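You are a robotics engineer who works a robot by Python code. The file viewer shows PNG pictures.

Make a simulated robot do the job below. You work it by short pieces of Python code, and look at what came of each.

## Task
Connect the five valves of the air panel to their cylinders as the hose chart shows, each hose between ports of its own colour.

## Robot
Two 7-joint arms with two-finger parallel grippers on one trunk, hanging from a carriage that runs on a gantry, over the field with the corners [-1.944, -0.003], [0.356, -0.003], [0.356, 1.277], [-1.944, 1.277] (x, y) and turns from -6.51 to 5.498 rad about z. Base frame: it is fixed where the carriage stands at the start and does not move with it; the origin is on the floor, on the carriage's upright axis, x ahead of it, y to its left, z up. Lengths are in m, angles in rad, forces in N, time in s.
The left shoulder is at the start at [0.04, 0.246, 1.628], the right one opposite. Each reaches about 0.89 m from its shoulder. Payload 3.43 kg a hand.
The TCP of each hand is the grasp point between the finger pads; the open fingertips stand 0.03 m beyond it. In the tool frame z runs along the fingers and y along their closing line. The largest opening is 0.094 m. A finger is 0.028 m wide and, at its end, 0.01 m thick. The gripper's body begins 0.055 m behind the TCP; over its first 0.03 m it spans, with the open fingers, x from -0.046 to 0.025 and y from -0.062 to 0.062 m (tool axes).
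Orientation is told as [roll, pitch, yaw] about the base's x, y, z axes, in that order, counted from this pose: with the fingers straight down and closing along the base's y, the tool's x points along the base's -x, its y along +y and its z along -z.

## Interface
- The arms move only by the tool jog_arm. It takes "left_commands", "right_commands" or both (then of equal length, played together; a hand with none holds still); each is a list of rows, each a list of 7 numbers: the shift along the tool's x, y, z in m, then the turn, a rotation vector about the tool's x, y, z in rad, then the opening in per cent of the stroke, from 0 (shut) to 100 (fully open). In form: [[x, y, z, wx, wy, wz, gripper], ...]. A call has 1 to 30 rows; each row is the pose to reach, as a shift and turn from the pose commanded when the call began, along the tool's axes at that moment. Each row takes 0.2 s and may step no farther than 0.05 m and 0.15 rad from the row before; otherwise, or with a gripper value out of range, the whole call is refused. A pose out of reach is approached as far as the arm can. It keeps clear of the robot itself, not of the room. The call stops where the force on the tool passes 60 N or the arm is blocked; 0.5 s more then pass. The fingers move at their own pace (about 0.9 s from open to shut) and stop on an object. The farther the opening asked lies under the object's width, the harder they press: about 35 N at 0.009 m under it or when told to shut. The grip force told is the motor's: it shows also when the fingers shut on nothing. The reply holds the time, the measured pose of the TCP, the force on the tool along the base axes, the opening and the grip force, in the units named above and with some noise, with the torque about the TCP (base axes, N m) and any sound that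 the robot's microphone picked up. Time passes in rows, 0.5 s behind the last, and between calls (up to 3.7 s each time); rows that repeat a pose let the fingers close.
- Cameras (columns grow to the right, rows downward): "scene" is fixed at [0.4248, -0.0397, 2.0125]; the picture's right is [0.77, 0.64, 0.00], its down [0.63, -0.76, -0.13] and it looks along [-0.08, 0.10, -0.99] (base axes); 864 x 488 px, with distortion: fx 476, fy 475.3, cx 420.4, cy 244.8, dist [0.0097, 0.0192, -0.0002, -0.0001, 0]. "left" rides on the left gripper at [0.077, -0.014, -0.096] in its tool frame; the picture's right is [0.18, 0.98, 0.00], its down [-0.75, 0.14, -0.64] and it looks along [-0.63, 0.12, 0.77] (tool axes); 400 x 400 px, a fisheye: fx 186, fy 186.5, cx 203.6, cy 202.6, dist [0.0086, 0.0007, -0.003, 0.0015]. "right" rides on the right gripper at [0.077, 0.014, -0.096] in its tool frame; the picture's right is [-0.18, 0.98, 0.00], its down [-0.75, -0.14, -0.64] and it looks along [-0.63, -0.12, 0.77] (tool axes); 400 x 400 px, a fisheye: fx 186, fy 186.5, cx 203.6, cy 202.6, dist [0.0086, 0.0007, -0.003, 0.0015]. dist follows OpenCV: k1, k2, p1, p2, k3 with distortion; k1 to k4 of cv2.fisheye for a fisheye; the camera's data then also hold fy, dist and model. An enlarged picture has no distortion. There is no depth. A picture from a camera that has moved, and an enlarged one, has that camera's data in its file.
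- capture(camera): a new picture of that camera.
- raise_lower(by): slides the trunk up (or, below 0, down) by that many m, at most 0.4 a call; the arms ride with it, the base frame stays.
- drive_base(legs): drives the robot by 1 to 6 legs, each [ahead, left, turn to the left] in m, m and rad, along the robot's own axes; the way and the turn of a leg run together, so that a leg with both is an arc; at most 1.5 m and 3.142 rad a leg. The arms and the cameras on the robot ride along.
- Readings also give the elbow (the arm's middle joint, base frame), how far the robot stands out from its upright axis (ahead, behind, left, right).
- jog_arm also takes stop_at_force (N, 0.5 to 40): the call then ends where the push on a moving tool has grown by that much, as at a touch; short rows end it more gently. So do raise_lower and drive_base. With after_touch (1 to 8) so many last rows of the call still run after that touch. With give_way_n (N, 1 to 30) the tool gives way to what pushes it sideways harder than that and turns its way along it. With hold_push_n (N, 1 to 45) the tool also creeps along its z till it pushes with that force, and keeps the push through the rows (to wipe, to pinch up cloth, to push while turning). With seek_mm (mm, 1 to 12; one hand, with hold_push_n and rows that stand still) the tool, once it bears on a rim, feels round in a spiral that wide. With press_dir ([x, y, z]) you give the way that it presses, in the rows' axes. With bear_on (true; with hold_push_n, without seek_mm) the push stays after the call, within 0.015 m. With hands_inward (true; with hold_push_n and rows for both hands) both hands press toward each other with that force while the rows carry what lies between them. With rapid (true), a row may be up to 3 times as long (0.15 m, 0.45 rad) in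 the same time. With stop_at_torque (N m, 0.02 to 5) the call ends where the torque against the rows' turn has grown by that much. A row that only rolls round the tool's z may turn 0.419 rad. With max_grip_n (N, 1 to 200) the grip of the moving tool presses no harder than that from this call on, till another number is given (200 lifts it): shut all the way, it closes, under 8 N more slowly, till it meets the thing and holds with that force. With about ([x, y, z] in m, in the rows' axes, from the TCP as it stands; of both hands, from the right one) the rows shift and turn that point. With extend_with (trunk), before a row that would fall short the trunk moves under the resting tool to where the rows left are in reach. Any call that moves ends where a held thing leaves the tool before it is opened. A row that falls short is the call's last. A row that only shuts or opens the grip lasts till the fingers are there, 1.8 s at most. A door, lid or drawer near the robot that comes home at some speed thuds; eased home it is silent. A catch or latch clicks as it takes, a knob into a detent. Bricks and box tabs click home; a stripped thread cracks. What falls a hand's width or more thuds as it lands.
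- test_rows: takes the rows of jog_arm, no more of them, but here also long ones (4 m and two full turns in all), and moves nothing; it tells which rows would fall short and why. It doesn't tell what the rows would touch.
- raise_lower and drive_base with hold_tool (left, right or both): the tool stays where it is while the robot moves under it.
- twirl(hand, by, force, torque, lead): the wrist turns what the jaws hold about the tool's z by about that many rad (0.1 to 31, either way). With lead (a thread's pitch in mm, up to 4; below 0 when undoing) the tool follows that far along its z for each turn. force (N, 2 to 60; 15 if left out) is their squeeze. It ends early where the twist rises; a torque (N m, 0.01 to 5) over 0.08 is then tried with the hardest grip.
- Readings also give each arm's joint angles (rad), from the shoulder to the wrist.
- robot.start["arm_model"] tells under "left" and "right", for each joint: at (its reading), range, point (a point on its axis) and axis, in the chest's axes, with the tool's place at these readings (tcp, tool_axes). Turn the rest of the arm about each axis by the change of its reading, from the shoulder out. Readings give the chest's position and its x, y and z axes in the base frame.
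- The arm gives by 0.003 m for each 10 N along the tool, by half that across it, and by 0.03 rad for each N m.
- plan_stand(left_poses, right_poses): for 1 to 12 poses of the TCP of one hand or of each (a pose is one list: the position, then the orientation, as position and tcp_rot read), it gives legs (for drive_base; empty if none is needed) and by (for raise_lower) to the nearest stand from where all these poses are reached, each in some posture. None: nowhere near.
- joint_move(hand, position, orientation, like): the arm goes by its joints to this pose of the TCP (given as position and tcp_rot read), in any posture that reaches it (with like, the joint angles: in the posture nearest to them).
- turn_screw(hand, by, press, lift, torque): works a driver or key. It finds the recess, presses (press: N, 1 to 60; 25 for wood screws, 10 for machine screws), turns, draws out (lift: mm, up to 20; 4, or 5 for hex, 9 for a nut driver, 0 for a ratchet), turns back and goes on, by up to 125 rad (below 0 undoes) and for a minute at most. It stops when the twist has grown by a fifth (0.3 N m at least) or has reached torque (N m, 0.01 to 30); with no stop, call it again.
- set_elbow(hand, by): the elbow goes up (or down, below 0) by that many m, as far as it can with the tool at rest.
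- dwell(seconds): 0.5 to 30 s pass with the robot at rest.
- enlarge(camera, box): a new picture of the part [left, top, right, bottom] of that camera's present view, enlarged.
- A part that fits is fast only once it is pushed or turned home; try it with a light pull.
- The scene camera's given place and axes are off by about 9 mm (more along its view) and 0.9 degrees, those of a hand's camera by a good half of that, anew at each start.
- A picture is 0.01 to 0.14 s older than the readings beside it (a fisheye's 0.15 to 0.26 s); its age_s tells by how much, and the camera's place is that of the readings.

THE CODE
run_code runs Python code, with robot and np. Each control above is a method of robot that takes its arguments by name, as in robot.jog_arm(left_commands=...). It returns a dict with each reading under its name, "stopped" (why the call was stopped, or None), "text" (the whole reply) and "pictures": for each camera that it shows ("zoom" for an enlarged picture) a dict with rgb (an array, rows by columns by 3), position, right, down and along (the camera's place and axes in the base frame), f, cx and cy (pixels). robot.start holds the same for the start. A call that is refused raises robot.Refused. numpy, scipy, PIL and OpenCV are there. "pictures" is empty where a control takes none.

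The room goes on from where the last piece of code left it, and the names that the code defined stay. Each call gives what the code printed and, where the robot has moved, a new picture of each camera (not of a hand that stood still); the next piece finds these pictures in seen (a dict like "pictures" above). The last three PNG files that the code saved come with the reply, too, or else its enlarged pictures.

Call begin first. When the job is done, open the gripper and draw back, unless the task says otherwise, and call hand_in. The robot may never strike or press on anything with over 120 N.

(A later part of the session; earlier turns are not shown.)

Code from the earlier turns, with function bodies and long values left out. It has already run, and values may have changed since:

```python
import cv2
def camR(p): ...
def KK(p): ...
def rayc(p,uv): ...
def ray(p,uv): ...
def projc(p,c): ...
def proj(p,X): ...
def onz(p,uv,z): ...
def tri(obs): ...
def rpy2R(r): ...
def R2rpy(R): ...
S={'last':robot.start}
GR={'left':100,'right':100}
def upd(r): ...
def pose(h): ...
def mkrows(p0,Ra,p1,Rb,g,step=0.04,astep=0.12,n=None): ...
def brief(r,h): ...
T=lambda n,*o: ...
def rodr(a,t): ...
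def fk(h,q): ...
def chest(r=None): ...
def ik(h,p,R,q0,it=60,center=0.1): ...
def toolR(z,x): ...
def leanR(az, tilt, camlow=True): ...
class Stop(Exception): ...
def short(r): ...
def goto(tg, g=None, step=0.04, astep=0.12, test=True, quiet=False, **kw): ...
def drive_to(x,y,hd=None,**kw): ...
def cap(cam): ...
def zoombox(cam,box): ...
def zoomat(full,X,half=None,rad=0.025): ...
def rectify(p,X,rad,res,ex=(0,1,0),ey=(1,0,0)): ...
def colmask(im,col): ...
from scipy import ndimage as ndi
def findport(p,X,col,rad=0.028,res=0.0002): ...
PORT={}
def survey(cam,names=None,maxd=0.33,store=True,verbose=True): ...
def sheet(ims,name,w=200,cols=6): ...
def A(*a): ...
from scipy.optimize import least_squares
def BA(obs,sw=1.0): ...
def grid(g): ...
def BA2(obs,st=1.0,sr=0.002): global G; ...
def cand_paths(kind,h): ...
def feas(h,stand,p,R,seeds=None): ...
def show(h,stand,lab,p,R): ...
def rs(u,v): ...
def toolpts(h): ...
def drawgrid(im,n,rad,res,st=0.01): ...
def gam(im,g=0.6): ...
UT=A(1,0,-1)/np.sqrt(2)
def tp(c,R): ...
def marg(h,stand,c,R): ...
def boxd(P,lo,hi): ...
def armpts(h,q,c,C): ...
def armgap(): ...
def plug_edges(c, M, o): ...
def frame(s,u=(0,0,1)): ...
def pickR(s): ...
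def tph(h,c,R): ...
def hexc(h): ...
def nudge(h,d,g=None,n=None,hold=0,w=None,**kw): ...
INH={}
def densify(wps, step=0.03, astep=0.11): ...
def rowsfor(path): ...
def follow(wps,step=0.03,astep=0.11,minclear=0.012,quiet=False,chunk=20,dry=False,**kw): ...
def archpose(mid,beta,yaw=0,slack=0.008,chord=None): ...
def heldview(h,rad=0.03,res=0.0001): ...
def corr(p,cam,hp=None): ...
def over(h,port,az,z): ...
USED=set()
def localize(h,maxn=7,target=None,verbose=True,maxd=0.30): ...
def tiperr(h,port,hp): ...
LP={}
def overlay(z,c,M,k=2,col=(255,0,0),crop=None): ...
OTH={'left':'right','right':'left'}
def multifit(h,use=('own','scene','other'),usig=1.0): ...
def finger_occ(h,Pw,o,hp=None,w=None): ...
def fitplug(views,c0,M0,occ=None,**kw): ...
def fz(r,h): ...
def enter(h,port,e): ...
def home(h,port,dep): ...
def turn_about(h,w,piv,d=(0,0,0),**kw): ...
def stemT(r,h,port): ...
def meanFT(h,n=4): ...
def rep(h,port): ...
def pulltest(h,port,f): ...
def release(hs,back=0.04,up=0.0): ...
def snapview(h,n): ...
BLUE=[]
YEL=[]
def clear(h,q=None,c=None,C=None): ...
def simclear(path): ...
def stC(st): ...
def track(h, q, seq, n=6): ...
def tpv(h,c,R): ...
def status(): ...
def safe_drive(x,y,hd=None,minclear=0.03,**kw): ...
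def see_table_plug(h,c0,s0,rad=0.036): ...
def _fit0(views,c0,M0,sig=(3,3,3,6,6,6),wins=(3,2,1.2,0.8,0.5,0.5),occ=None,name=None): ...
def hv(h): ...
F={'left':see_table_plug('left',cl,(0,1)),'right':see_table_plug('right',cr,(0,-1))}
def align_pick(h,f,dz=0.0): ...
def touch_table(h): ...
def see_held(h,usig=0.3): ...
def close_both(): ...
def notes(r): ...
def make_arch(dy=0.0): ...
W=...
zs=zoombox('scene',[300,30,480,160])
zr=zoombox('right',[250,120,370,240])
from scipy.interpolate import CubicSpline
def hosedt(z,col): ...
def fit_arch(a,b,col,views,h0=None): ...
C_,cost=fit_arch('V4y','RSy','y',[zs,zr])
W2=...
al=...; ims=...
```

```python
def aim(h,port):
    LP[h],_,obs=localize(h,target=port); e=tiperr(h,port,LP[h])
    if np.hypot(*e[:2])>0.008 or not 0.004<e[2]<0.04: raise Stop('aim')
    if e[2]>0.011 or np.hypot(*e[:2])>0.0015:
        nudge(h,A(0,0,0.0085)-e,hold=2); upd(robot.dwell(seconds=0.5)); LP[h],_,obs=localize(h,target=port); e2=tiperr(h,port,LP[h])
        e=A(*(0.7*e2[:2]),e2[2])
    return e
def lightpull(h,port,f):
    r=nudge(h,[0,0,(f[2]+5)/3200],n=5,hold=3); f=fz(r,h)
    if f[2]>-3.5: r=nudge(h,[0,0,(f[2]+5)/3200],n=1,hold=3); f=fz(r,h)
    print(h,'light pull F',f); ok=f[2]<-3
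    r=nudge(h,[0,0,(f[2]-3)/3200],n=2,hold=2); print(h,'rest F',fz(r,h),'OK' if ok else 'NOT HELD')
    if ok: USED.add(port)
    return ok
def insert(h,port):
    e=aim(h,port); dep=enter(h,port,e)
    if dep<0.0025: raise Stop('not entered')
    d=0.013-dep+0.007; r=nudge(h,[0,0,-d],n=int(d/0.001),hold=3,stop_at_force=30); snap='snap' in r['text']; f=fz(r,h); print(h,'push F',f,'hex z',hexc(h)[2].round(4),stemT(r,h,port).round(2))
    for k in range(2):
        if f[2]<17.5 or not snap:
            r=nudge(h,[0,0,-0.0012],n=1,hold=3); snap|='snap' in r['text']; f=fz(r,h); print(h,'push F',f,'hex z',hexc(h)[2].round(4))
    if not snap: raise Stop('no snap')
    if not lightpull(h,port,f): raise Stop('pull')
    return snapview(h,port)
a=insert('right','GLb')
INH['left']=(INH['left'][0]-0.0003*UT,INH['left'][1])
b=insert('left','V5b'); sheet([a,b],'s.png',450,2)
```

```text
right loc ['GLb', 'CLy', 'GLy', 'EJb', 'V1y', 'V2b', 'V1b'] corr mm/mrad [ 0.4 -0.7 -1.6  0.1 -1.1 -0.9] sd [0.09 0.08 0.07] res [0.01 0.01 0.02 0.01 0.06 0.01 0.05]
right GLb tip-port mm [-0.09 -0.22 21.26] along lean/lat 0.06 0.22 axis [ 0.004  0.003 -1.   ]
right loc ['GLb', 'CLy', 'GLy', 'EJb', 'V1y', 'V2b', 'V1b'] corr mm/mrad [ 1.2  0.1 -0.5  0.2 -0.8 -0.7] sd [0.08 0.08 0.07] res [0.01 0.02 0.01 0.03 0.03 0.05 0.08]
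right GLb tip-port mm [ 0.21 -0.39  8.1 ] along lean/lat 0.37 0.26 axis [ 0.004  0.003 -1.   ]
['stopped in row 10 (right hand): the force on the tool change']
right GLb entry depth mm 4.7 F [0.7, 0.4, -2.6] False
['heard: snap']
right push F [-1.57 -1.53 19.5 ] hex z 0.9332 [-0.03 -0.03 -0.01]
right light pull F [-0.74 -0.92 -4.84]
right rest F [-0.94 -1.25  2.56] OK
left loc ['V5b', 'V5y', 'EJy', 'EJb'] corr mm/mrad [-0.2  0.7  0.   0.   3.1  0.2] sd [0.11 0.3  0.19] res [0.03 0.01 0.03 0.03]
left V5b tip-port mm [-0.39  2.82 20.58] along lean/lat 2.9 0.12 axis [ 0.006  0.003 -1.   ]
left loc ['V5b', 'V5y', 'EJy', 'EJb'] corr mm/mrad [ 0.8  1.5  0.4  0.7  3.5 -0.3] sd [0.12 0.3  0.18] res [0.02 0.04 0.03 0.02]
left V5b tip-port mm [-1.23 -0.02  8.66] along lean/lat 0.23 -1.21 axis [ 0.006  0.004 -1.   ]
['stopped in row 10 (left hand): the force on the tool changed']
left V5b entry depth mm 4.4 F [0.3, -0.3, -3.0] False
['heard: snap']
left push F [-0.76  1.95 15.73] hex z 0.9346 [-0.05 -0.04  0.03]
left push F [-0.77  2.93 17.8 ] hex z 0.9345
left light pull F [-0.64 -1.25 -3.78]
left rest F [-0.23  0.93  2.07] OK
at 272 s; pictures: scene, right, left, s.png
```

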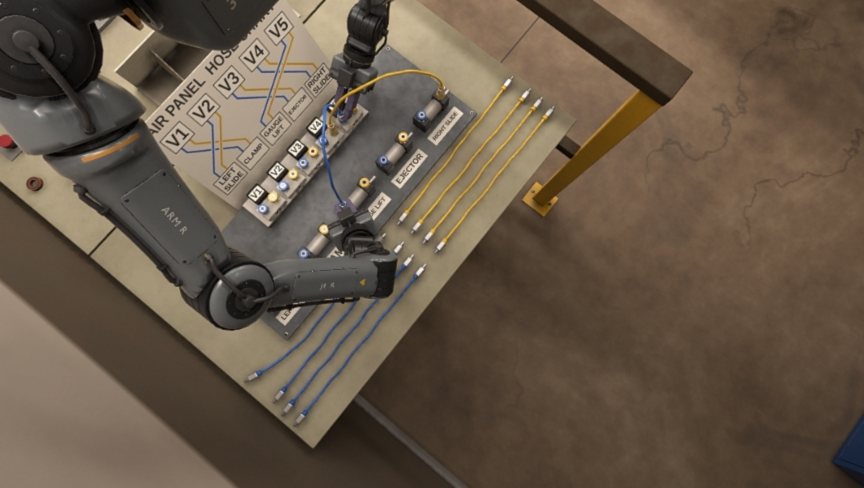

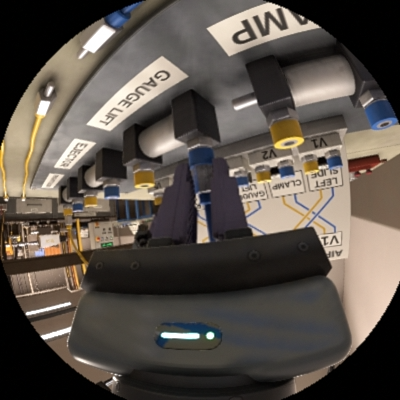

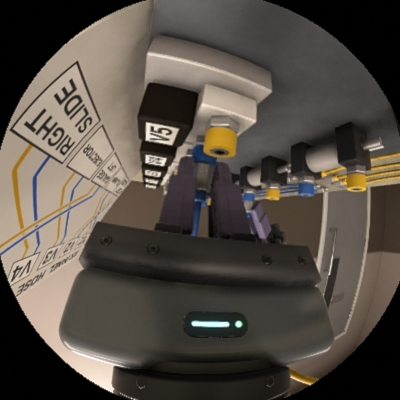

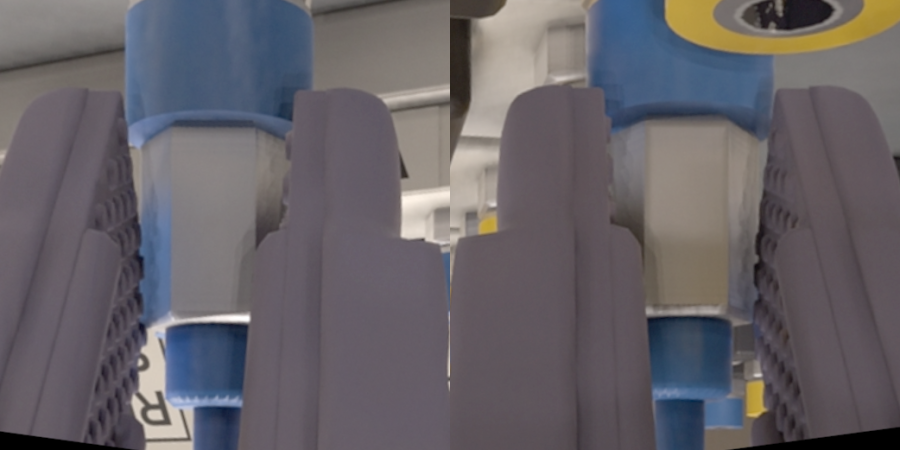

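```python
release(['left','right'])
follow([{'left':over('left',A(-0.03,0.255),100,1.02),'right':over('right',A(0.19,0.03),-25,1.0)},
        {'left':over('left',A(-0.03,0.26),100,1.14),'right':over('right',A(0.22,0.02),-45,1.04)},
        {'left':over('left',A(0.24,0.30),90,1.14),'right':over('right',A(0.25,0.02),-90,1.04)},
        archpose(A(0.27,0.17,1.04),60,chord=0.34)],step=0.03,astep=0.1,chunk=12); status()
a=zoombox('scene',[280,40,480,230])
```

```text
[0.0266, 0.0269] []
rows 24 clear {'left': array([0.113, 0.091, 0.721]), 'right': array([0.557, 0.311, 0.057])}
left p [0.2689, 0.3499, 1.0696] rot [0.0, -0.263, -1.568] F [-0.7, 0.6, 0.6] T [-0.01, 0.02, 0.02] w 0.0266 gf 0.1 STOP: None
right p [0.2696, -0.0102, 1.0709] rot [-0.001, -0.268, 1.566] F [0.7, -0.1, -1.0] T [0.02, 0.03, -0.01] w 0.0269 gf 0.0 STOP: None
left q [0.485, 0.836, -1.225, 1.838, -0.963, -0.557, 0.583] elbow [0.1284, 0.6566, 1.4101] clear rail/chart/wall 0.132 0.392 0.77
right q [0.536, 0.908, -1.299, 1.85, -0.901, -0.489, 0.572] elbow [0.131, -0.3142, 1.4322] clear rail/chart/wall 0.588 0.391 0.081
arm gap 0.291 t 281.3 chest [-0.0367, 0.1804, 1.6265]
at 281 s; pictures: scene, right, left, 868_zoom.png
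```

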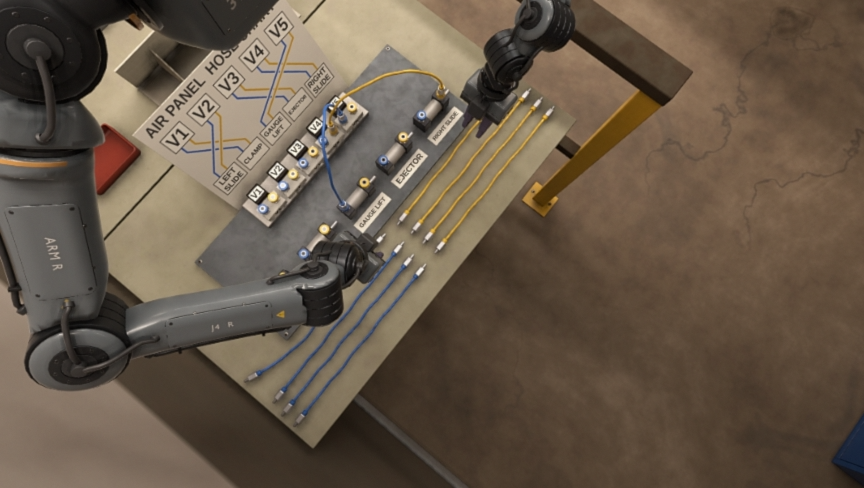

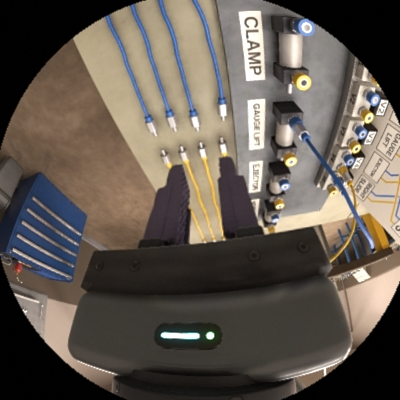

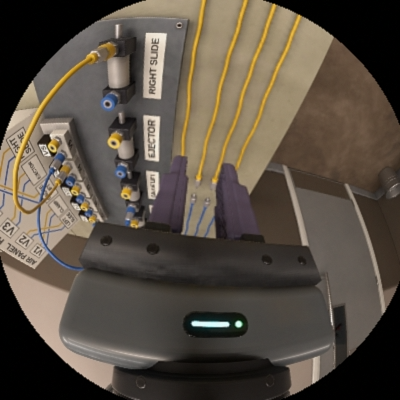

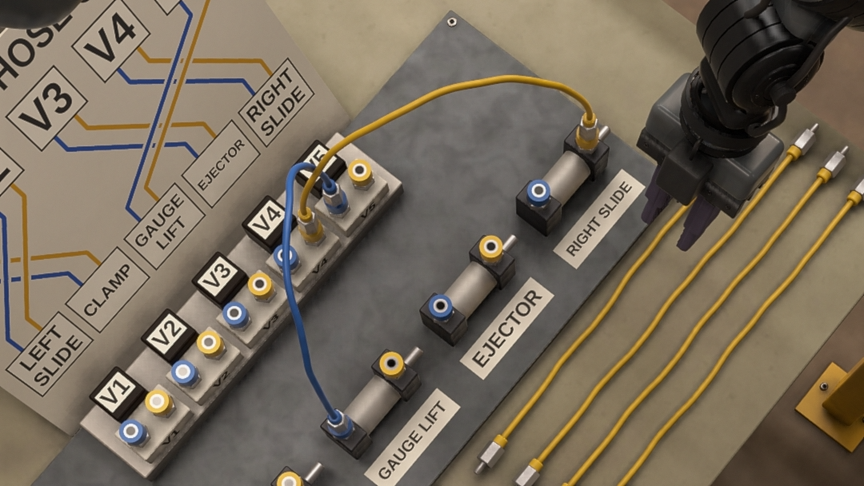

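```python
def trunk(z):
    c,C=chest()
    if abs(z-c[2])>0.004:
        r=upd(robot.raise_lower(by=float(z-c[2])))
        if r['stopped']: raise Stop(r['stopped'])
def pick2(cl,sl,cr,sr,xs=0.1):
    ym=(cl[1]+cr[1])/2; c,C=chest()
    if c[0]<xs-0.03: safe_drive(xs,c[1])
    c,C=chest(); dy=c[1]-ym; dx=c[0]-xs
    follow([{'left':tph('left',A(cl[0]+dx,cl[1]+dy-0.02,0.97),leanR(-90,30,False)),'right':tph('right',A(cr[0]+dx,cr[1]+dy,0.97),leanR(90,30,False))}],quiet=True)
    safe_drive(xs,ym,0.0,minclear=0.015); trunk(1.61)
    follow([{'left':tph('left',cl+A(0,0,0.05),pickR(sl)),'right':tph('right',cr+A(0,0,0.05),pickR(sr))},{'left':tph('left',cl+A(0,0,0.022),pickR(sl)),'right':tph('right',cr+A(0,0,0.022),pickR(sr))}],step=0.02); upd(robot.dwell(seconds=0.5))
    F={'left':see_table_plug('left',cl,sl),'right':see_table_plug('right',cr,sr)}
    for h in F:
        print(h,F[h][0],F[h][1][:,0],round(F[h][2],2))
    sheet(F['left'][3]+F['right'][3],'s.png',400,2)
    if min(F[h][2] for h in F)<0.55: raise Stop('fit')
    return F
def grab2(F):
    for h in F:
        align_pick(h,F[h],dz=0.872-hexc(h)[2]); upd(robot.dwell(seconds=0.5))
        F[h]=see_table_plug(h,F[h][0],F[h][1][:,0]); print(h,((F[h][0]-hexc(h))*1000).round(1),round(F[h][2],2)); align_pick(h,F[h]); touch_table(h)
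    close_both(); status()
    sheet(see_held('left')+see_held('right'),'s.png',400,2)
(cr,sr),(cl,sl)=YEL[0]
F=pick2(cl,sl,cr,sr,0.09); grab2(F)
```

```text
drive [0.0905, 0.1806, 1.6272] [0.09, 0.1793, -0.0] None []
drive [0.0895, 0.3417, 1.6277] [0.0894, 0.3394, -0.008] None []
rows 5 clear {'left': array([0.032, 0.415, 0.78 ]), 'right': array([0.251, 0.389, 0.474])}
Traceback (most recent call last):
  File "code72", line 26, in <module>
    F=pick2(cl,sl,cr,sr,0.09); grab2(F)
  File "code72", line 12, in pick2
    follow([{'left':tph('left',cl+A(0,0,0.05),pickR(sl)),'right':tph('right',cr+A(0,0,0.05),pickR(sr))},{'left':tph('left',cl+A(0,0,0.022),pickR(sl)),'right':tph('right',cr+A(0,0,0.022),pickR(sr))}],step=0.02); upd(robot.dwell(seconds=0.5))
    ~~~~~~^^^^^^^^^^^^^^^^^^^^^^^^^^^^^^^^^^^^^^^^^^^^^^^^^^^^^^^^^^^^^^^^^^^^^^^^^^^^^^^^^^^^^^^^^^^^^^^^^^^^^^^^^^^^^^^^^^^^^^^^^^^^^^^^^^^^^^^^^^^^^^^^^^^^^^^^^^^^^^^^^^^^^^^^^^^^^^^^^^^^^^^^^^^^^^^^^^^^^^^
  File "code29", line 36, in follow
    if 'every row is in reach' not in t['text']: raise Stop(f'test (from row {i}): '+t['text'])
                                                 ^^^^^^^^^^^^^^^^^^^^^^^^^^^^^^^^^^^^^^^^^^^^^^
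Stop: test (from row 0): left hand would fall short: row 2, 3 (row 2: the arm would meet the other arm; short by 0.013 m and 0.07 rad; another posture of the arm reaches the last pose; with extend_with the robot looks for a place from which the rows are in reach)
right hand would fall short: row 2, 3 (row 2: the arm would meet the other arm; short by 0.006 m and 0.035 rad; another posture of the arm reaches the last pose; with extend_with the robot looks for a place from which the rows are in reach)
at 290 s; pictures: scene, right, left
```

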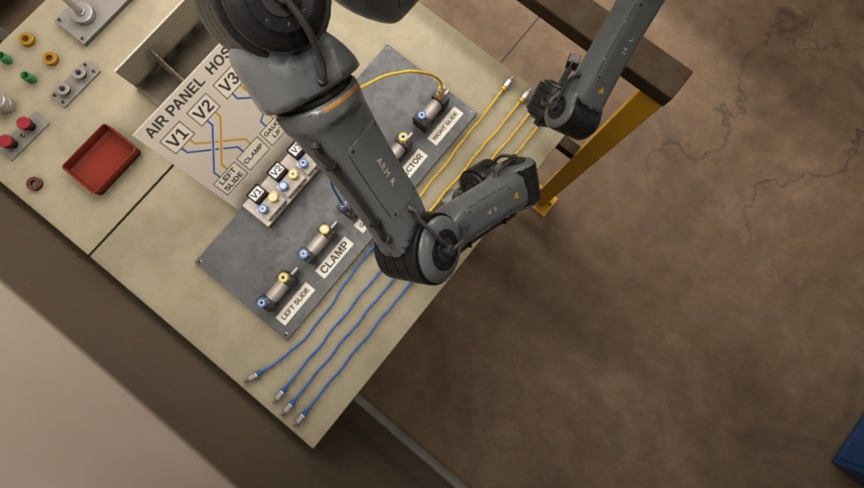

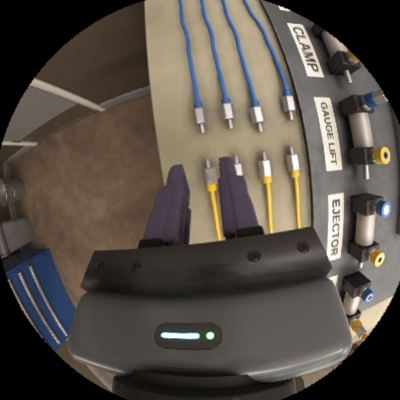

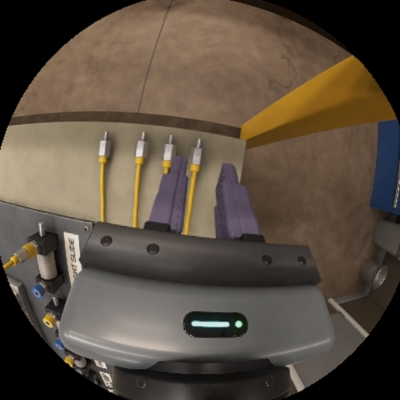

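```python
status()
for h in GR:
    r=upd(robot.set_elbow(hand=h,by=-0.04)); print(notes(r))
status()
follow([{'left':tph('left',cl+A(0,0,0.05),pickR(sl)),'right':tph('right',cr+A(0,0,0.05),pickR(sr))},{'left':tph('left',cl+A(0,0,0.0),pickR(sl)),'right':tph('right',cr+A(0,0,0.0),pickR(sr))}],step=0.02,dry=True)
```

```text
left q [0.833, 0.216, -1.957, 1.312, -1.457, -0.747, 1.41] elbow [0.3703, 0.6313, 1.3748] clear rail/chart/wall 0.026 0.446 0.814
right q [0.824, 0.274, -1.936, 1.351, -1.461, -0.778, 1.393] elbow [0.3665, 0.0311, 1.3745] clear rail/chart/wall 0.319 0.418 0.427
arm gap 0.055 t 289.9 chest [0.0888, 0.3425, 1.6116]
['left hand out of reach, approached as far as the arm can: row 1']
['right hand out of reach, approached as far as the arm can: row 1']
left q [0.833, 0.216, -1.957, 1.312, -1.457, -0.747, 1.41] elbow [0.3703, 0.6313, 1.3748] clear rail/chart/wall 0.026 0.446 0.814
right q [0.824, 0.274, -1.936, 1.351, -1.461, -0.778, 1.391] elbow [0.3665, 0.0311, 1.3745] clear rail/chart/wall 0.319 0.418 0.427
arm gap 0.055 t 290.8 chest [0.0887, 0.3425, 1.6116]
rows 6 clear {'left': array([0.032, 0.409, 0.78 ]), 'right': array([0.252, 0.384, 0.474])}
left hand would fall short: row 2, 3 (row 2: the arm would meet the other arm; short by 0.013 m and 0.07 rad; another posture of the arm reaches the last pose; with extend_with the robot looks for a place from which the rows are in reach)
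right hand would fall short: row 2, 3 (row 2: the arm would meet the other arm; short by 0.006 m and 0.035 rad; another posture of the arm reaches the last pose; with extend_with the robot looks for a place from which the rows are in reach)
at 291 s; pictures: scene
```

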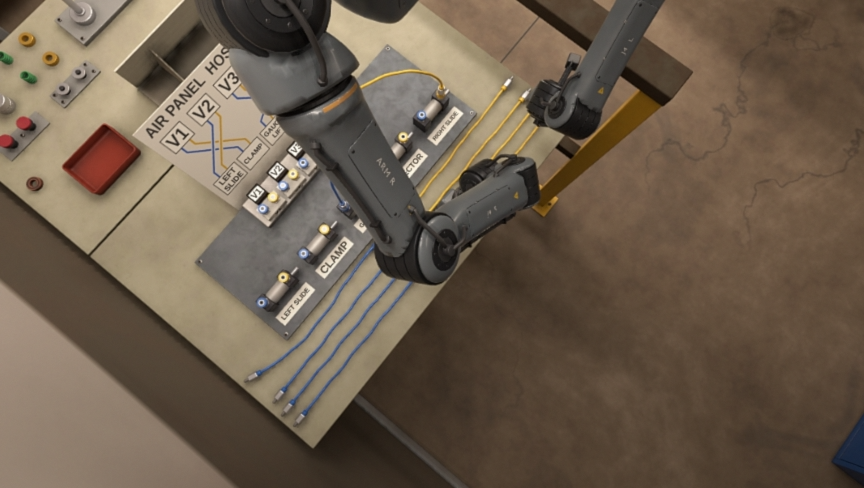

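```python
QR={'left':A(0.141,0.36,-0.80,1.45,-0.98,-1.53,0.165),'right':A(0.141,0.36,-0.80,1.45,-0.98,-1.53,0.165)}
def jcheck(h,q1):
    c,C=chest(); q0_=np.array(S['last'][h+'_joint angles']); m=[9,9,9]; P=[]; gap=9
    o=OTH[h]; b,rb=armpts(o,S['last'][o+'_joint angles'],c,C)
    for t in np.linspace(0,1,15):
        q=q0_+(q1-q0_)*t; m=np.minimum(m,clear(h,q,c,C)); P.append(c+C@fk(h,q)[0]); a,ra=armpts(h,q,c,C); gap=min(gap,(np.linalg.norm(a[:,None]-b[None],axis=2)-ra[:,None]-rb[None]).min())
    P=np.array(P); print(h,'clear',m,'gap',round(gap,3),'tcp min',P.min(0),'max',P.max(0),'end',P[-1]); return m,P,gap
def jmove(h,q1,minclear=0.04):
    m,P,gap=jcheck(h,q1)
    if m.min()<minclear or P[:,2].min()<0.94 or P[:,0].min()<0.24 or gap<0.02: raise Stop('jmove check')
    c,C=chest(); p,R,_,_=fk(h,q1)
    r=upd(robot.joint_move(hand=h,position=(c+C@p).tolist(),orientation=R2rpy(C@R).tolist(),like=q1.tolist())); print(notes(r),r['stopped'],r[h+'_joint angles'])
    if r['stopped']: raise Stop(r['stopped'])
trunk(1.628)
safe_drive(0.09,0.22,0.0,minclear=0.015)
for h in GR: jmove(h,QR[h])
status()
```

```text
drive [0.0893, 0.2171, 1.6242] [0.0885, 0.2212, -0.007] None []
left clear [0.141 0.416 0.66 ] gap 0.041 tcp min [0.3565 0.3002 0.9858] max [0.4032 0.4045 0.9961] end [0.4022 0.4019 0.9947]
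[] None [0.148, 0.358, -0.806, 1.443, -1.021, -1.525, 0.208]
right clear [0.401 0.418 0.267] gap 0.06 tcp min [0.3576 0.0076 0.9868] max [0.4023 0.1158 0.9973] end [0.4005 0.0285 0.9946]
[] None [0.143, 0.361, -0.805, 1.445, -0.983, -1.527, 0.169]
left q [0.152, 0.358, -0.808, 1.44, -1.019, -1.522, 0.208] elbow [0.2015, 0.5596, 1.306] clear rail/chart/wall 0.141 0.46 0.727
right q [0.143, 0.361, -0.805, 1.445, -0.983, -1.527, 0.169] elbow [0.1976, -0.1266, 1.307] clear rail/chart/wall 0.456 0.423 0.267
arm gap 0.114 t 299.7 chest [0.0893, 0.2169, 1.6246]
at 300 s; pictures: scene, right, left
```

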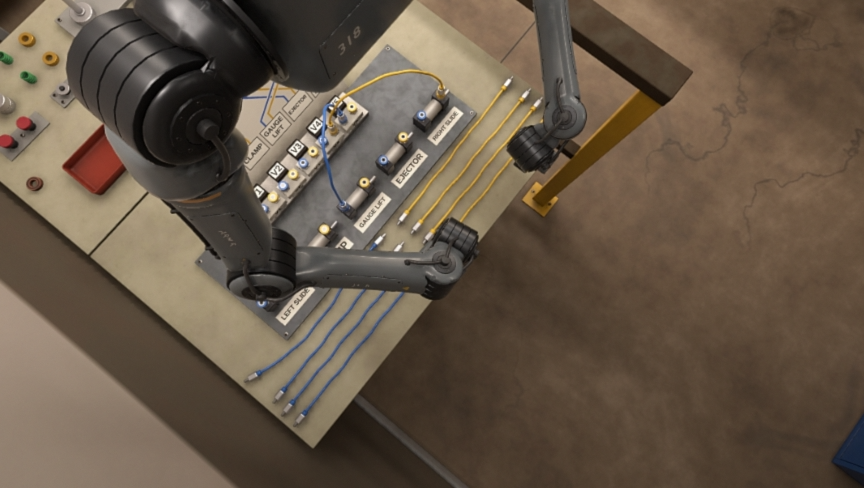

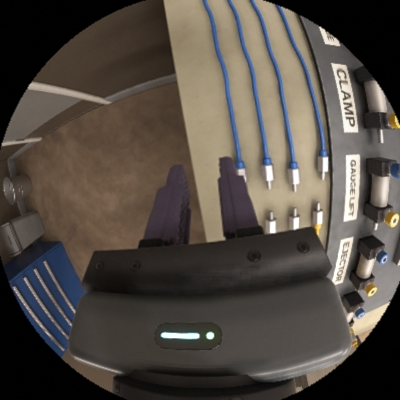

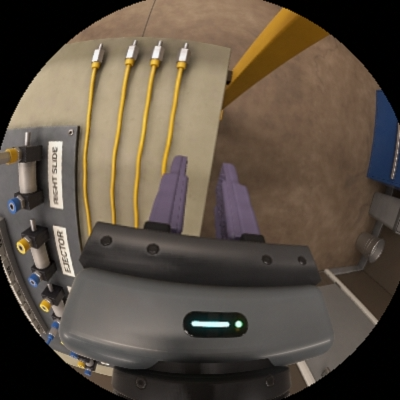

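```python
def ready():
    for h in GR:
        if np.abs(np.array(S['last'][h+'_joint angles'])-QR[h]).max()>0.1: jmove(h,QR[h])
def pick2(cl,sl,cr,sr,xs=None):
    ym=(cl[1]+cr[1])/2; xs=xs if xs is not None else max(0.02,(cl[0]+cr[0])/2-0.295)
    safe_drive(xs,ym,0.0,minclear=0.012)
    follow([{'left':tph('left',cl+A(0,0,0.055),pickR(sl)),'right':tph('right',cr+A(0,0,0.055),pickR(sr))}],step=0.02,quiet=True)
    trunk(1.61)
    follow([{'left':tph('left',cl+A(0,0,0.022),pickR(sl)),'right':tph('right',cr+A(0,0,0.022),pickR(sr))}],step=0.01); upd(robot.dwell(seconds=0.5))
    F={'left':see_table_plug('left',cl,sl),'right':see_table_plug('right',cr,sr)}
    for h in F:
        print(h,F[h][0],F[h][1][:,0],round(F[h][2],2))
    sheet(F['left'][3]+F['right'][3],'s.png',400,2)
    if min(F[h][2] for h in F)<0.55: raise Stop('fit')
    return F
F=pick2(cl,sl,cr,sr); grab2(F)
```

```text
drive [0.0695, 0.3491, 1.6251] [0.068, 0.3484, -0.005] None []
rows 3 clear {'left': array([0.044, 0.415, 0.809]), 'right': array([0.278, 0.389, 0.469])}
left p [0.3642, 0.5421, 0.9028] rot [-0.006, 0.789, -1.579] F [-1.2, -0.5, 0.8] T [0.02, -0.02, -0.01] w 0.0266 gf 0.0 STOP: None
right p [0.3634, 0.1409, 0.9048] rot [0.003, 0.785, 1.569] F [0.1, -0.4, 0.0] T [-0.02, 0.0, 0.03] w 0.0269 gf 0.1 STOP: None
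left [0.3633 0.5654 0.8579] [ 0.002   1.     -0.0042] 0.76
right [0.3638 0.1224 0.858 ] [-0.0033 -1.      0.0016] 0.8
left [  0.9   0.5 -14.8] 0.76
['stopped in row 12 (left hand): the force on the tool changed']
left touch z 0.8571 F [0.0, 0.0, 1.0] True
right [  0.1  -0.3 -14. ] 0.71
['stopped in row 9 (right hand): the force on the tool changed']
right touch z 0.8571 F [0.2, 0.2, 0.4] True
[(0.0168, 34.9), (0.0167, 35.1)] []
left q [0.391, 0.049, -1.319, 0.625, -0.62, -1.407, 0.148] elbow [0.2479, 0.5781, 1.2999] clear rail/chart/wall 0.044 0.41 0.81
right q [0.387, 0.07, -1.319, 0.651, -0.611, -1.408, 0.136] elbow [0.245, 0.1072, 1.2977] clear rail/chart/wall 0.28 0.384 0.495
arm gap 0.024 t 317.2 chest [0.0706, 0.3468, 1.6124]
left held: d(s,u,y) [-0.4  0.7 -0.3] tilt [0.  0.2] roll -4.4 q 0.75 w 0.0168
right held: d(s,u,y) [-0.5  0.7 -0. ] tilt [-0.  -0.1] roll 4.7 q 0.81 w 0.0167
at 317 s; pictures: scene, right, left, s.png
```

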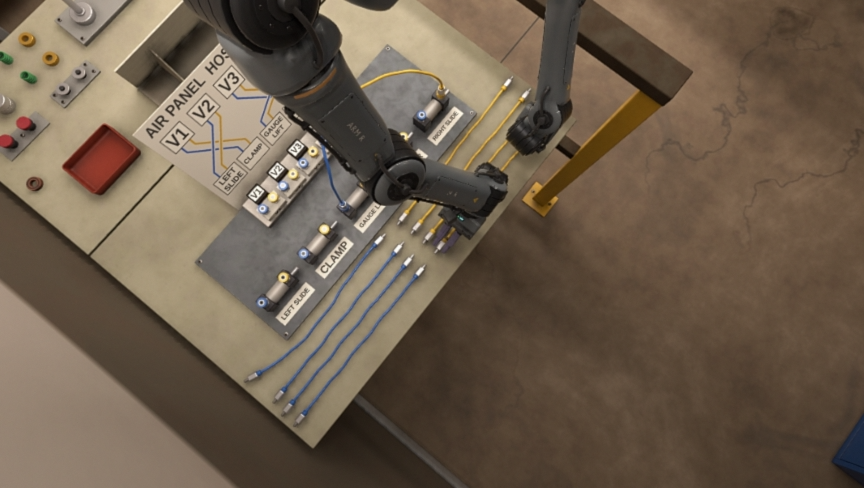

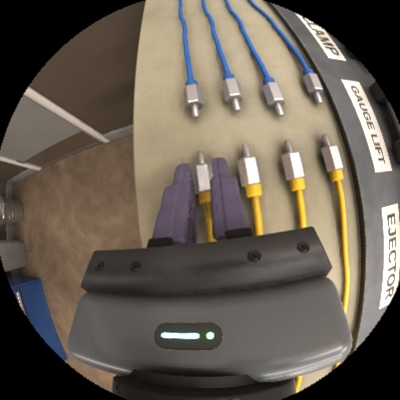

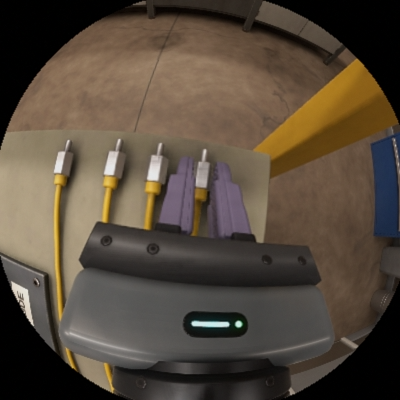

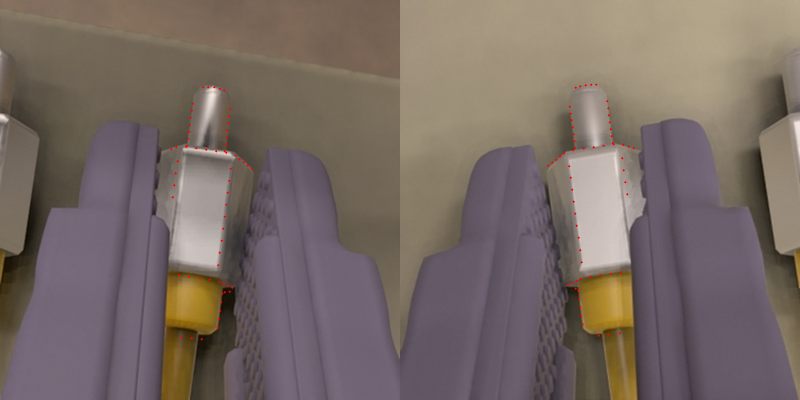

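```python
make_arch(-0.11); trunk(1.628)
safe_drive(-0.04,0.23,0.0); status()
W=[{'left':over('left',A(0.24,0.31),90,1.14),'right':over('right',A(0.27,0.09),-65,1.10)},
   {'left':over('left',A(0.12,0.30),95,1.14),'right':over('right',A(0.21,0.11),-40,1.09)},
   {'left':over('left',A(-0.025,0.26),100,1.13),'right':over('right',A(0.15,0.119),-18,1.08)}]
W2=[{'left':over('left',A(-0.028,0.255),100,1.03),'right':over('right',A(0.14,0.119),-18,1.01)},
    {'left':over('left',A(-0.02,0.249),100,0.985),'right':over('right','GLy',-18,0.98)},
    {'left':over('left','V5y',100,0.968),'right':over('right','GLy',-18,0.968)}]
follow(W+W2,dry=True)
follow(W,step=0.025,astep=0.08,chunk=10)
follow(W2,step=0.015,astep=0.08); upd(robot.dwell(seconds=0.7)); status()
def look(pairs,multi=True):
    al=[]
    for h,n in pairs:
        LP[h],ims,obs=localize(h,target=n); al+=see_held(h); tiperr(h,n,LP[h])
    if multi:
        for h,n in pairs:
            inh,ims=multifit(h,('own','scene')); al+=ims[1:]
    sheet(al,'s.png',330,4)
look((('left','V5y'),('right','GLy')))
```

```text
rows 26 clear {'left': array([0.04 , 0.41 , 0.809]), 'right': array([0.278, 0.385, 0.226])}
left p [0.364, 0.3829, 1.038] rot [0.003, -0.789, -1.573] F [1.6, -0.5, -0.3] T [0.03, 0.02, 0.0] w 0.0168 gf 35.1 STOP: None
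right p [0.364, 0.0854, 1.0381] rot [0.003, -0.785, 1.57] F [0.4, -0.4, -0.9] T [-0.01, 0.01, 0.02] w 0.0167 gf 35.2 STOP: None
drive [-0.0414, 0.2313, 1.6257] [-0.0414, 0.2317, -0.01] None []
left q [-0.056, 0.401, -0.517, 1.599, -1.018, -0.396, -0.028] elbow [0.0114, 0.5974, 1.3074] clear rail/chart/wall 0.12 0.354 0.722
right q [-0.052, 0.852, -0.475, 1.506, -1.07, 0.096, -0.096] elbow [0.0097, -0.261, 1.3902] clear rail/chart/wall 0.644 0.342 0.134
arm gap 0.301 t 326.5 chest [-0.0419, 0.231, 1.6257]
rows 23 clear {'left': array([0.095, 0.092, 0.723]), 'right': array([0.461, 0.281, 0.13 ])}
every row is in reach
rows 19 clear {'left': array([0.127, 0.178, 0.734]), 'right': array([0.464, 0.362, 0.128])}
left p [-0.0316, 0.2825, 1.1497] rot [0.004, -0.788, -1.397] F [0.1, -0.8, -0.7] T [-0.02, -0.01, 0.0] w 0.0168 gf 34.8 STOP: None
right p [0.1712, 0.1118, 1.1017] rot [-0.005, -0.789, 2.826] F [-0.1, 0.5, -0.9] T [0.0, 0.02, -0.06] w 0.0167 gf 35.2 STOP: None
rows 13 clear {'left': array([0.095, 0.092, 0.723]), 'right': array([0.461, 0.281, 0.235])}
left p [-0.0167, 0.266, 0.9883] rot [-0.009, -0.786, -1.385] F [-0.2, -0.9, -0.5] T [0.0, 0.03, 0.02] w 0.0168 gf 35.1 STOP: None
right p [0.1539, 0.1105, 0.9876] rot [0.004, -0.782, 2.822] F [-0.7, -0.2, -0.8] T [0.02, -0.01, 0.01] w 0.0167 gf 35.1 STOP: None
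left q [-0.689, 0.487, -0.67, 1.689, -0.326, -0.199, -0.443] elbow [-0.175, 0.6203, 1.3691] clear rail/chart/wall 0.104 0.093 0.723
right q [0.796, 0.365, -1.874, 1.185, -1.114, 0.244, -0.482] elbow [0.2237, -0.1093, 1.3881] clear rail/chart/wall 0.462 0.28 0.285
arm gap 0.217 t 335.5 chest [-0.0418, 0.231, 1.6252]
left loc ['V5y', 'RSb', 'EJy', 'EJb'] corr mm/mrad [ 0.3 -0.5  0.3  0.3  3.3 -1. ] sd [0.12 0.25 0.16] res [0.02 0.01 0.03 0.01]
left held: d(s,u,y) [-0.   0.7 -0.4] tilt [-0.   0.4] roll 0.5 q 0.77 w 0.0168
left V5y tip-port mm [ 0.27  1.2  20.64] along lean/lat 1.13 0.29 axis [-0.003 -0.001 -1.   ]
right loc ['GLy', 'EJb', 'EJy', 'V3b', 'V3y', 'V2b'] corr mm/mrad [ 0.5 -0.6 -0.4  2.   0.8 -2.2] sd [0.1  0.12 0.1 ] res [0.02 0.02 0.02 0.07 0.04 0.02]
right held: d(s,u,y) [-0.6  0.7  0. ] tilt [ 0.1 -0.3] roll -0.0 q 0.84 w 0.0167
right GLy tip-port mm [ 1.07 -1.31 20.36] along lean/lat 1.47 0.93 axis [ 0.004  0.003 -1.   ]
left ('own', 'scene') d(s,u,y) [ 0.23 -0.12 -0.26] tilt [0.3 0.4] tip u 0.01 q 0.67
right ('own', 'scene') d(s,u,y) [-0.35  0.03 -0.03] tilt [ 1.2 -0.2] tip u 0.53 q 0.55
at 335 s; pictures: scene, right, left, s.png
```

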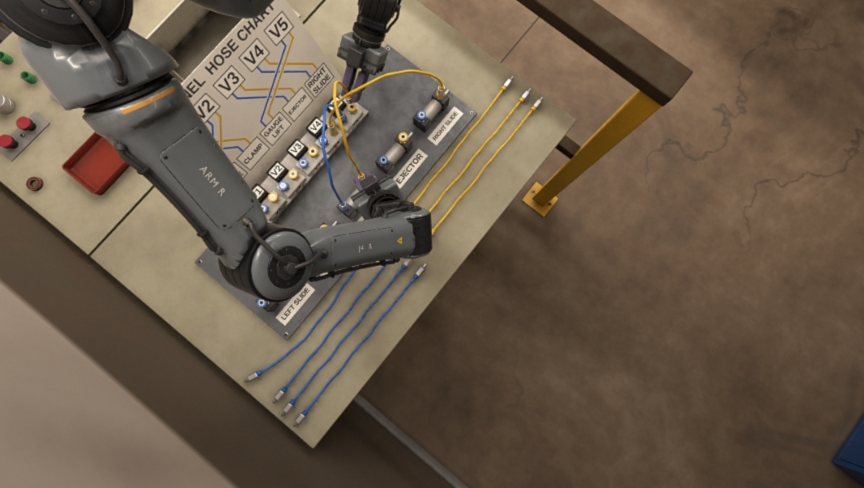

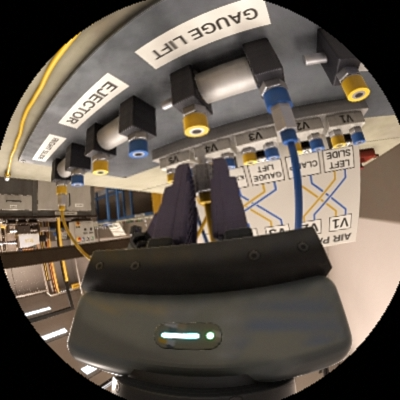

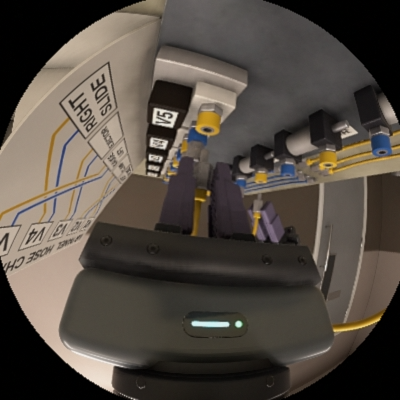

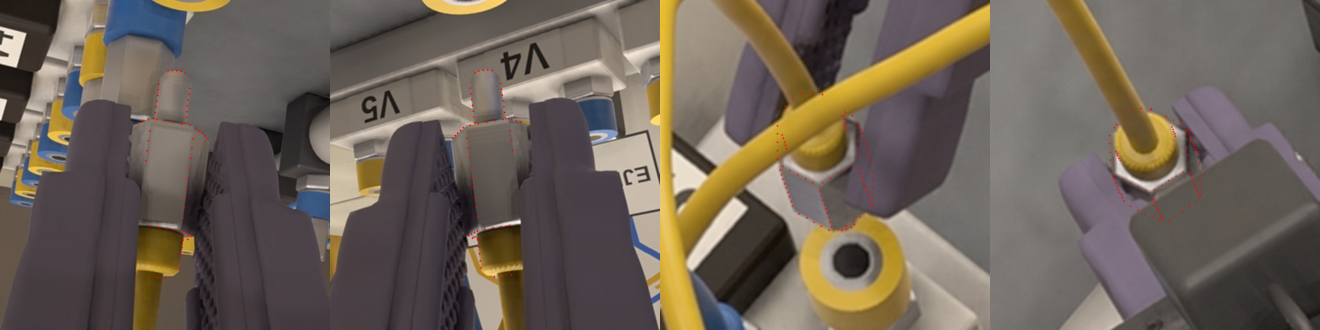

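```python
U0={'left':0.0002,'right':0.0006}
_see_held=see_held
def see_held(h):
    ims=_see_held(h); ct,Mt=INH[h]; INH[h]=(ct+(U0[h]-0.0007)*UT,Mt); return ims
see_held('left');see_held('right')
a=insert('right','GLy'); b=insert('left','V5y'); sheet([a,b],'s.png',400,2)
```

```text
left held: d(s,u,y) [-0.   0.7 -0.4] tilt [-0.   0.3] roll 0.4 q 0.77 w 0.0168
right held: d(s,u,y) [-0.6  0.7  0. ] tilt [ 0.1 -0.3] roll -0.2 q 0.83 w 0.0167
right loc ['GLy', 'EJb', 'EJy', 'V3b', 'V3y', 'V2b'] corr mm/mrad [ 0.5 -0.6 -0.4  2.   0.8 -2.2] sd [0.1  0.12 0.1 ] res [0.02 0.01 0.02 0.07 0.04 0.02]
right GLy tip-port mm [ 0.97 -1.28 20.37] along lean/lat 1.37 0.93 axis [ 0.004  0.004 -1.   ]
right loc ['GLy', 'EJb', 'EJy', 'V3b', 'V3y', 'V2b'] corr mm/mrad [ 0.2 -0.5  0.7  2.1  1.7 -1.7] sd [0.1  0.11 0.1 ] res [0.05 0.02 0.05 0.03 0.02 0.06]
right GLy tip-port mm [-0.51 -0.76  7.86] along lean/lat -0.24 0.89 axis [ 0.003  0.004 -1.   ]
['stopped in row 10 (right hand): the force on the tool change']
right GLy entry depth mm 4.8 F [0.0, -0.8, -2.7] False
['heard: snap']
right push F [-2.65 -2.02 19.07] hex z 0.9344 [-0.01 -0.06  0.  ]
right light pull F [-0.15 -0.57 -4.43]
right rest F [-0.59 -0.54  2.5 ] OK
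left loc ['V5y', 'RSb', 'EJy', 'EJb'] corr mm/mrad [-0.5  0.7  0.2 -0.   3.2 -0.8] sd [0.12 0.25 0.16] res [0.02 0.02 0.02 0.03]
left V5y tip-port mm [ 0.34  0.49 20.7 ] along lean/lat 0.42 0.23 axis [-0.004 -0.001 -1.   ]
left loc ['V5y', 'RSb', 'EJy', 'EJb'] corr mm/mrad [ 0.2  0.4  0.3  0.   3.9 -1.1] sd [0.11 0.25 0.15] res [0.02 0.02 0.03 0.02]
left V5y tip-port mm [-0.11  0.89  8.96] along lean/lat 0.9 -0.04 axis [-0.004 -0.001 -1.   ]
['stopped in row 10 (left hand): the force on the tool changed']
left V5y entry depth mm 3.9 F [1.1, -0.8, -3.2] False
['heard: snap']
left push F [-2.15  3.59 17.65] hex z 0.9348 [-0.09 -0.02 -0.01]
left light pull F [ 0.58 -2.32 -3.87]
left rest F [-0.87 -0.32  2.6 ] OK
at 359 s; pictures: scene, right, left, s.png
```

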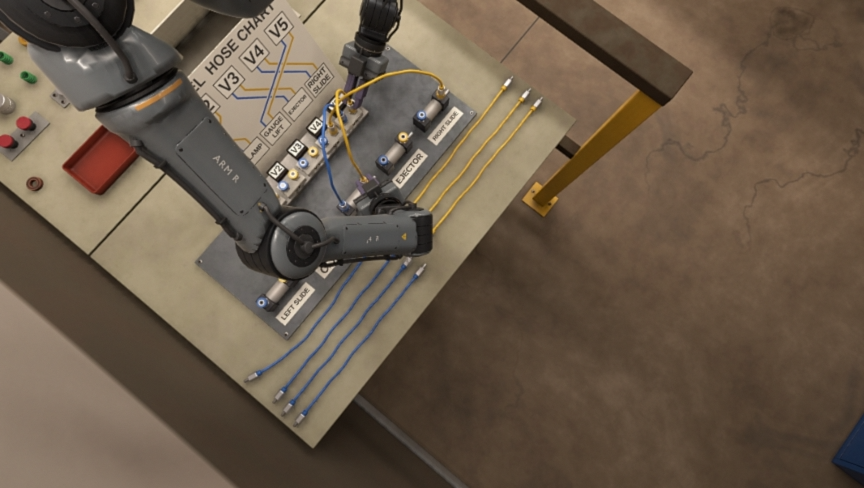

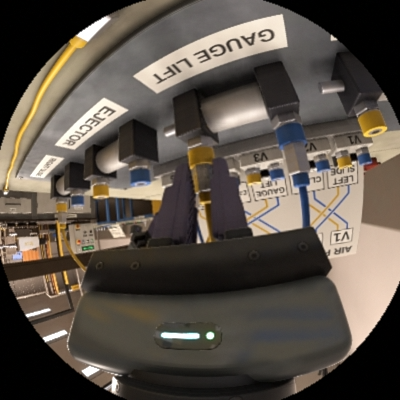

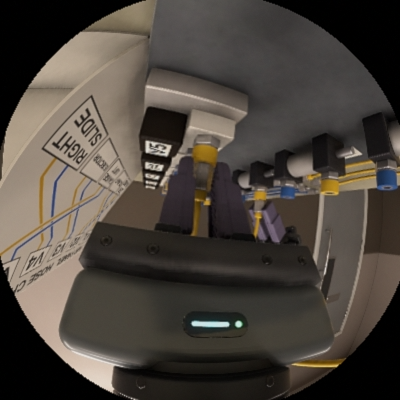

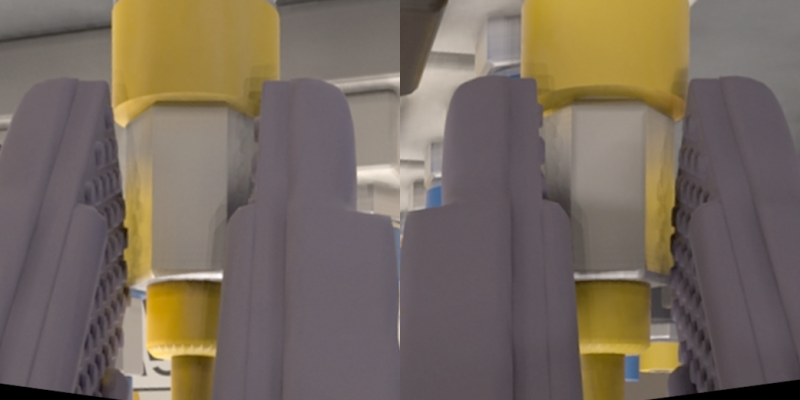

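```python
release(['left','right'])
follow([{'left':over('left',A(-0.03,0.29),100,1.02),'right':over('right',A(0.2,0.11),-18,1.0)},
        {'left':over('left',A(-0.03,0.30),100,1.14),'right':over('right',A(0.25,0.09),-40,1.04)},
        {'left':over('left',A(0.25,0.34),90,1.14),'right':over('right',A(0.27,0.05),-90,1.04)},
        archpose(A(0.28,0.22,1.02),50,chord=0.36)],step=0.03,astep=0.1,chunk=12)
safe_drive(0.09,0.22,0.0)
QP=A(0.1,0.1,-0.05,1.5,-0.2,-1.6,0.2)
jmove('right',QP); jmove('left',QR['left']); status()
def drag_start(c,s,xs=None):
    xs=xs if xs is not None else max(0.04,c[0]-0.27)
    ch,C=chest(); R=leanR(np.degrees(np.arctan2(s[1],s[0])),0)
    follow([{'left':tpv('left',A(c[0]-xs+ch[0],ch[1]+c[1]-0.045,0.95),R)}],quiet=True)
    safe_drive(xs,0.045,0.0)
    follow([{'left':tpv('left',c+A(0,0,0.035),R)}]); upd(robot.dwell(seconds=0.5))
    f=see_table_plug('left',c,s); print(f[0],f[1][:,0],f[2]); sheet(f[3],'s.png',400,1)
    if f[2]<0.5: raise Stop('fit')
    return f
def drag_grip(f,z=0.8585):
    h='left'
    r=nudge(h,(f[0]-hv(h))*A(1,1,0)+A(0,0,-0.015),hold=1)
    r=nudge(h,[0,0,z-hv(h)[2]],n=8,hold=1,stop_at_force=4); brief(r,h)
    if hv(h)[2]>z+0.0035: raise Stop('drag grip height')
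    r=nudge(h,[0,0,0],g=0,n=3); brief(r,h)
    if not 0.0135<r['left_grip_width']<0.0178: raise Stop('grip')
def drag_go(x):
    h='left'; p=hv(h)
    follow([{h:tpv(h,A(p[0],p[1]+0.01,0.864),leanR(90,0))},{h:tpv(h,A(x,0.11,0.864),leanR(90,0))},{h:tpv(h,A(x,0.24,0.864),leanR(90,0))}],step=0.015,quiet=True)
    c,C=chest(); safe_drive(c[0],c[1]+0.22,stop_at_force=8)
    r=nudge('left',A(0,0,0.8585-hv('left')[2]),n=6,hold=1,stop_at_force=4); cl=hv('left'); print(cl)
    r=nudge('left',[0,0,0],g=29,n=3); r=nudge('left',[0,0,0.1],n=4)
    cl[2]=0.858; return cl
f=drag_start(*BLUE[1][1]); status()
```

```text
[0.0269, 0.0268] []
rows 25 clear {'left': array([0.089, 0.096, 0.756]), 'right': array([0.47 , 0.319, 0.109])}
left p [0.2781, 0.4069, 1.0514] rot [0.0, -0.086, -1.572] F [0.3, 0.0, 0.0] T [0.02, 0.02, 0.0] w 0.0269 gf 0.0 STOP: None
right p [0.2792, 0.0344, 1.0497] rot [0.001, -0.088, 1.574] F [-0.1, 0.5, -0.1] T [0.0, -0.03, -0.03] w 0.0268 gf 0.2 STOP: None
drive [0.0875, 0.2186, 1.6253] [0.0893, 0.2171, -0.008] None []
right clear [0.471 0.412 0.152] gap 0.227 tcp min [ 0.4092 -0.0553  1.0503] max [0.6325 0.1024 1.1455] end [ 0.5505 -0.0553  1.0807]
[] None [0.098, 0.101, -0.044, 1.503, -0.241, -1.593, 0.236]
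left clear [0.1   0.46  0.729] gap 0.29 tcp min [0.4011 0.3953 0.9966] max [0.4193 0.4043 1.0515] end [0.4011 0.4043 0.9966]
[] None [0.138, 0.36, -0.796, 1.45, -0.972, -1.529, 0.155]
left q [0.138, 0.36, -0.796, 1.45, -0.972, -1.529, 0.155] elbow [0.1953, 0.5618, 1.3101] clear rail/chart/wall 0.138 0.46 0.73
right q [0.098, 0.101, -0.045, 1.501, -0.241, -1.593, 0.237] elbow [0.1896, -0.061, 1.2961] clear rail/chart/wall 0.603 0.411 0.335
arm gap 0.29 t 374.5 chest [0.0879, 0.2195, 1.6264]
drive [0.0942, 0.046, 1.6259] [0.0974, 0.0465, -0.009] None []
rows 2 clear {'left': array([0.294, 0.399, 0.44 ])}
left p [0.366, 0.0421, 0.9175] rot [0.0, 0.001, -1.572] F [-0.2, -0.4, -0.5] T [-0.03, -0.03, 0.03] w 0.0269 gf 0.0 STOP: None
[0.3649 0.0426 0.858 ] [0.0024 1.     0.0038] 0.6951718732564216
left q [0.253, 0.129, -1.161, 1.105, -0.562, -1.019, 0.073] elbow [0.2342, 0.3059, 1.3014] clear rail/chart/wall 0.304 0.4 0.441
right q [0.098, 0.101, -0.045, 1.501, -0.241, -1.593, 0.237] elbow [0.1986, -0.2347, 1.2926] clear rail/chart/wall 0.777 0.421 0.161
arm gap 0.204 t 380.5 chest [0.0943, 0.0456, 1.6259]
at 381 s; pictures: scene, right, left, s.png
```

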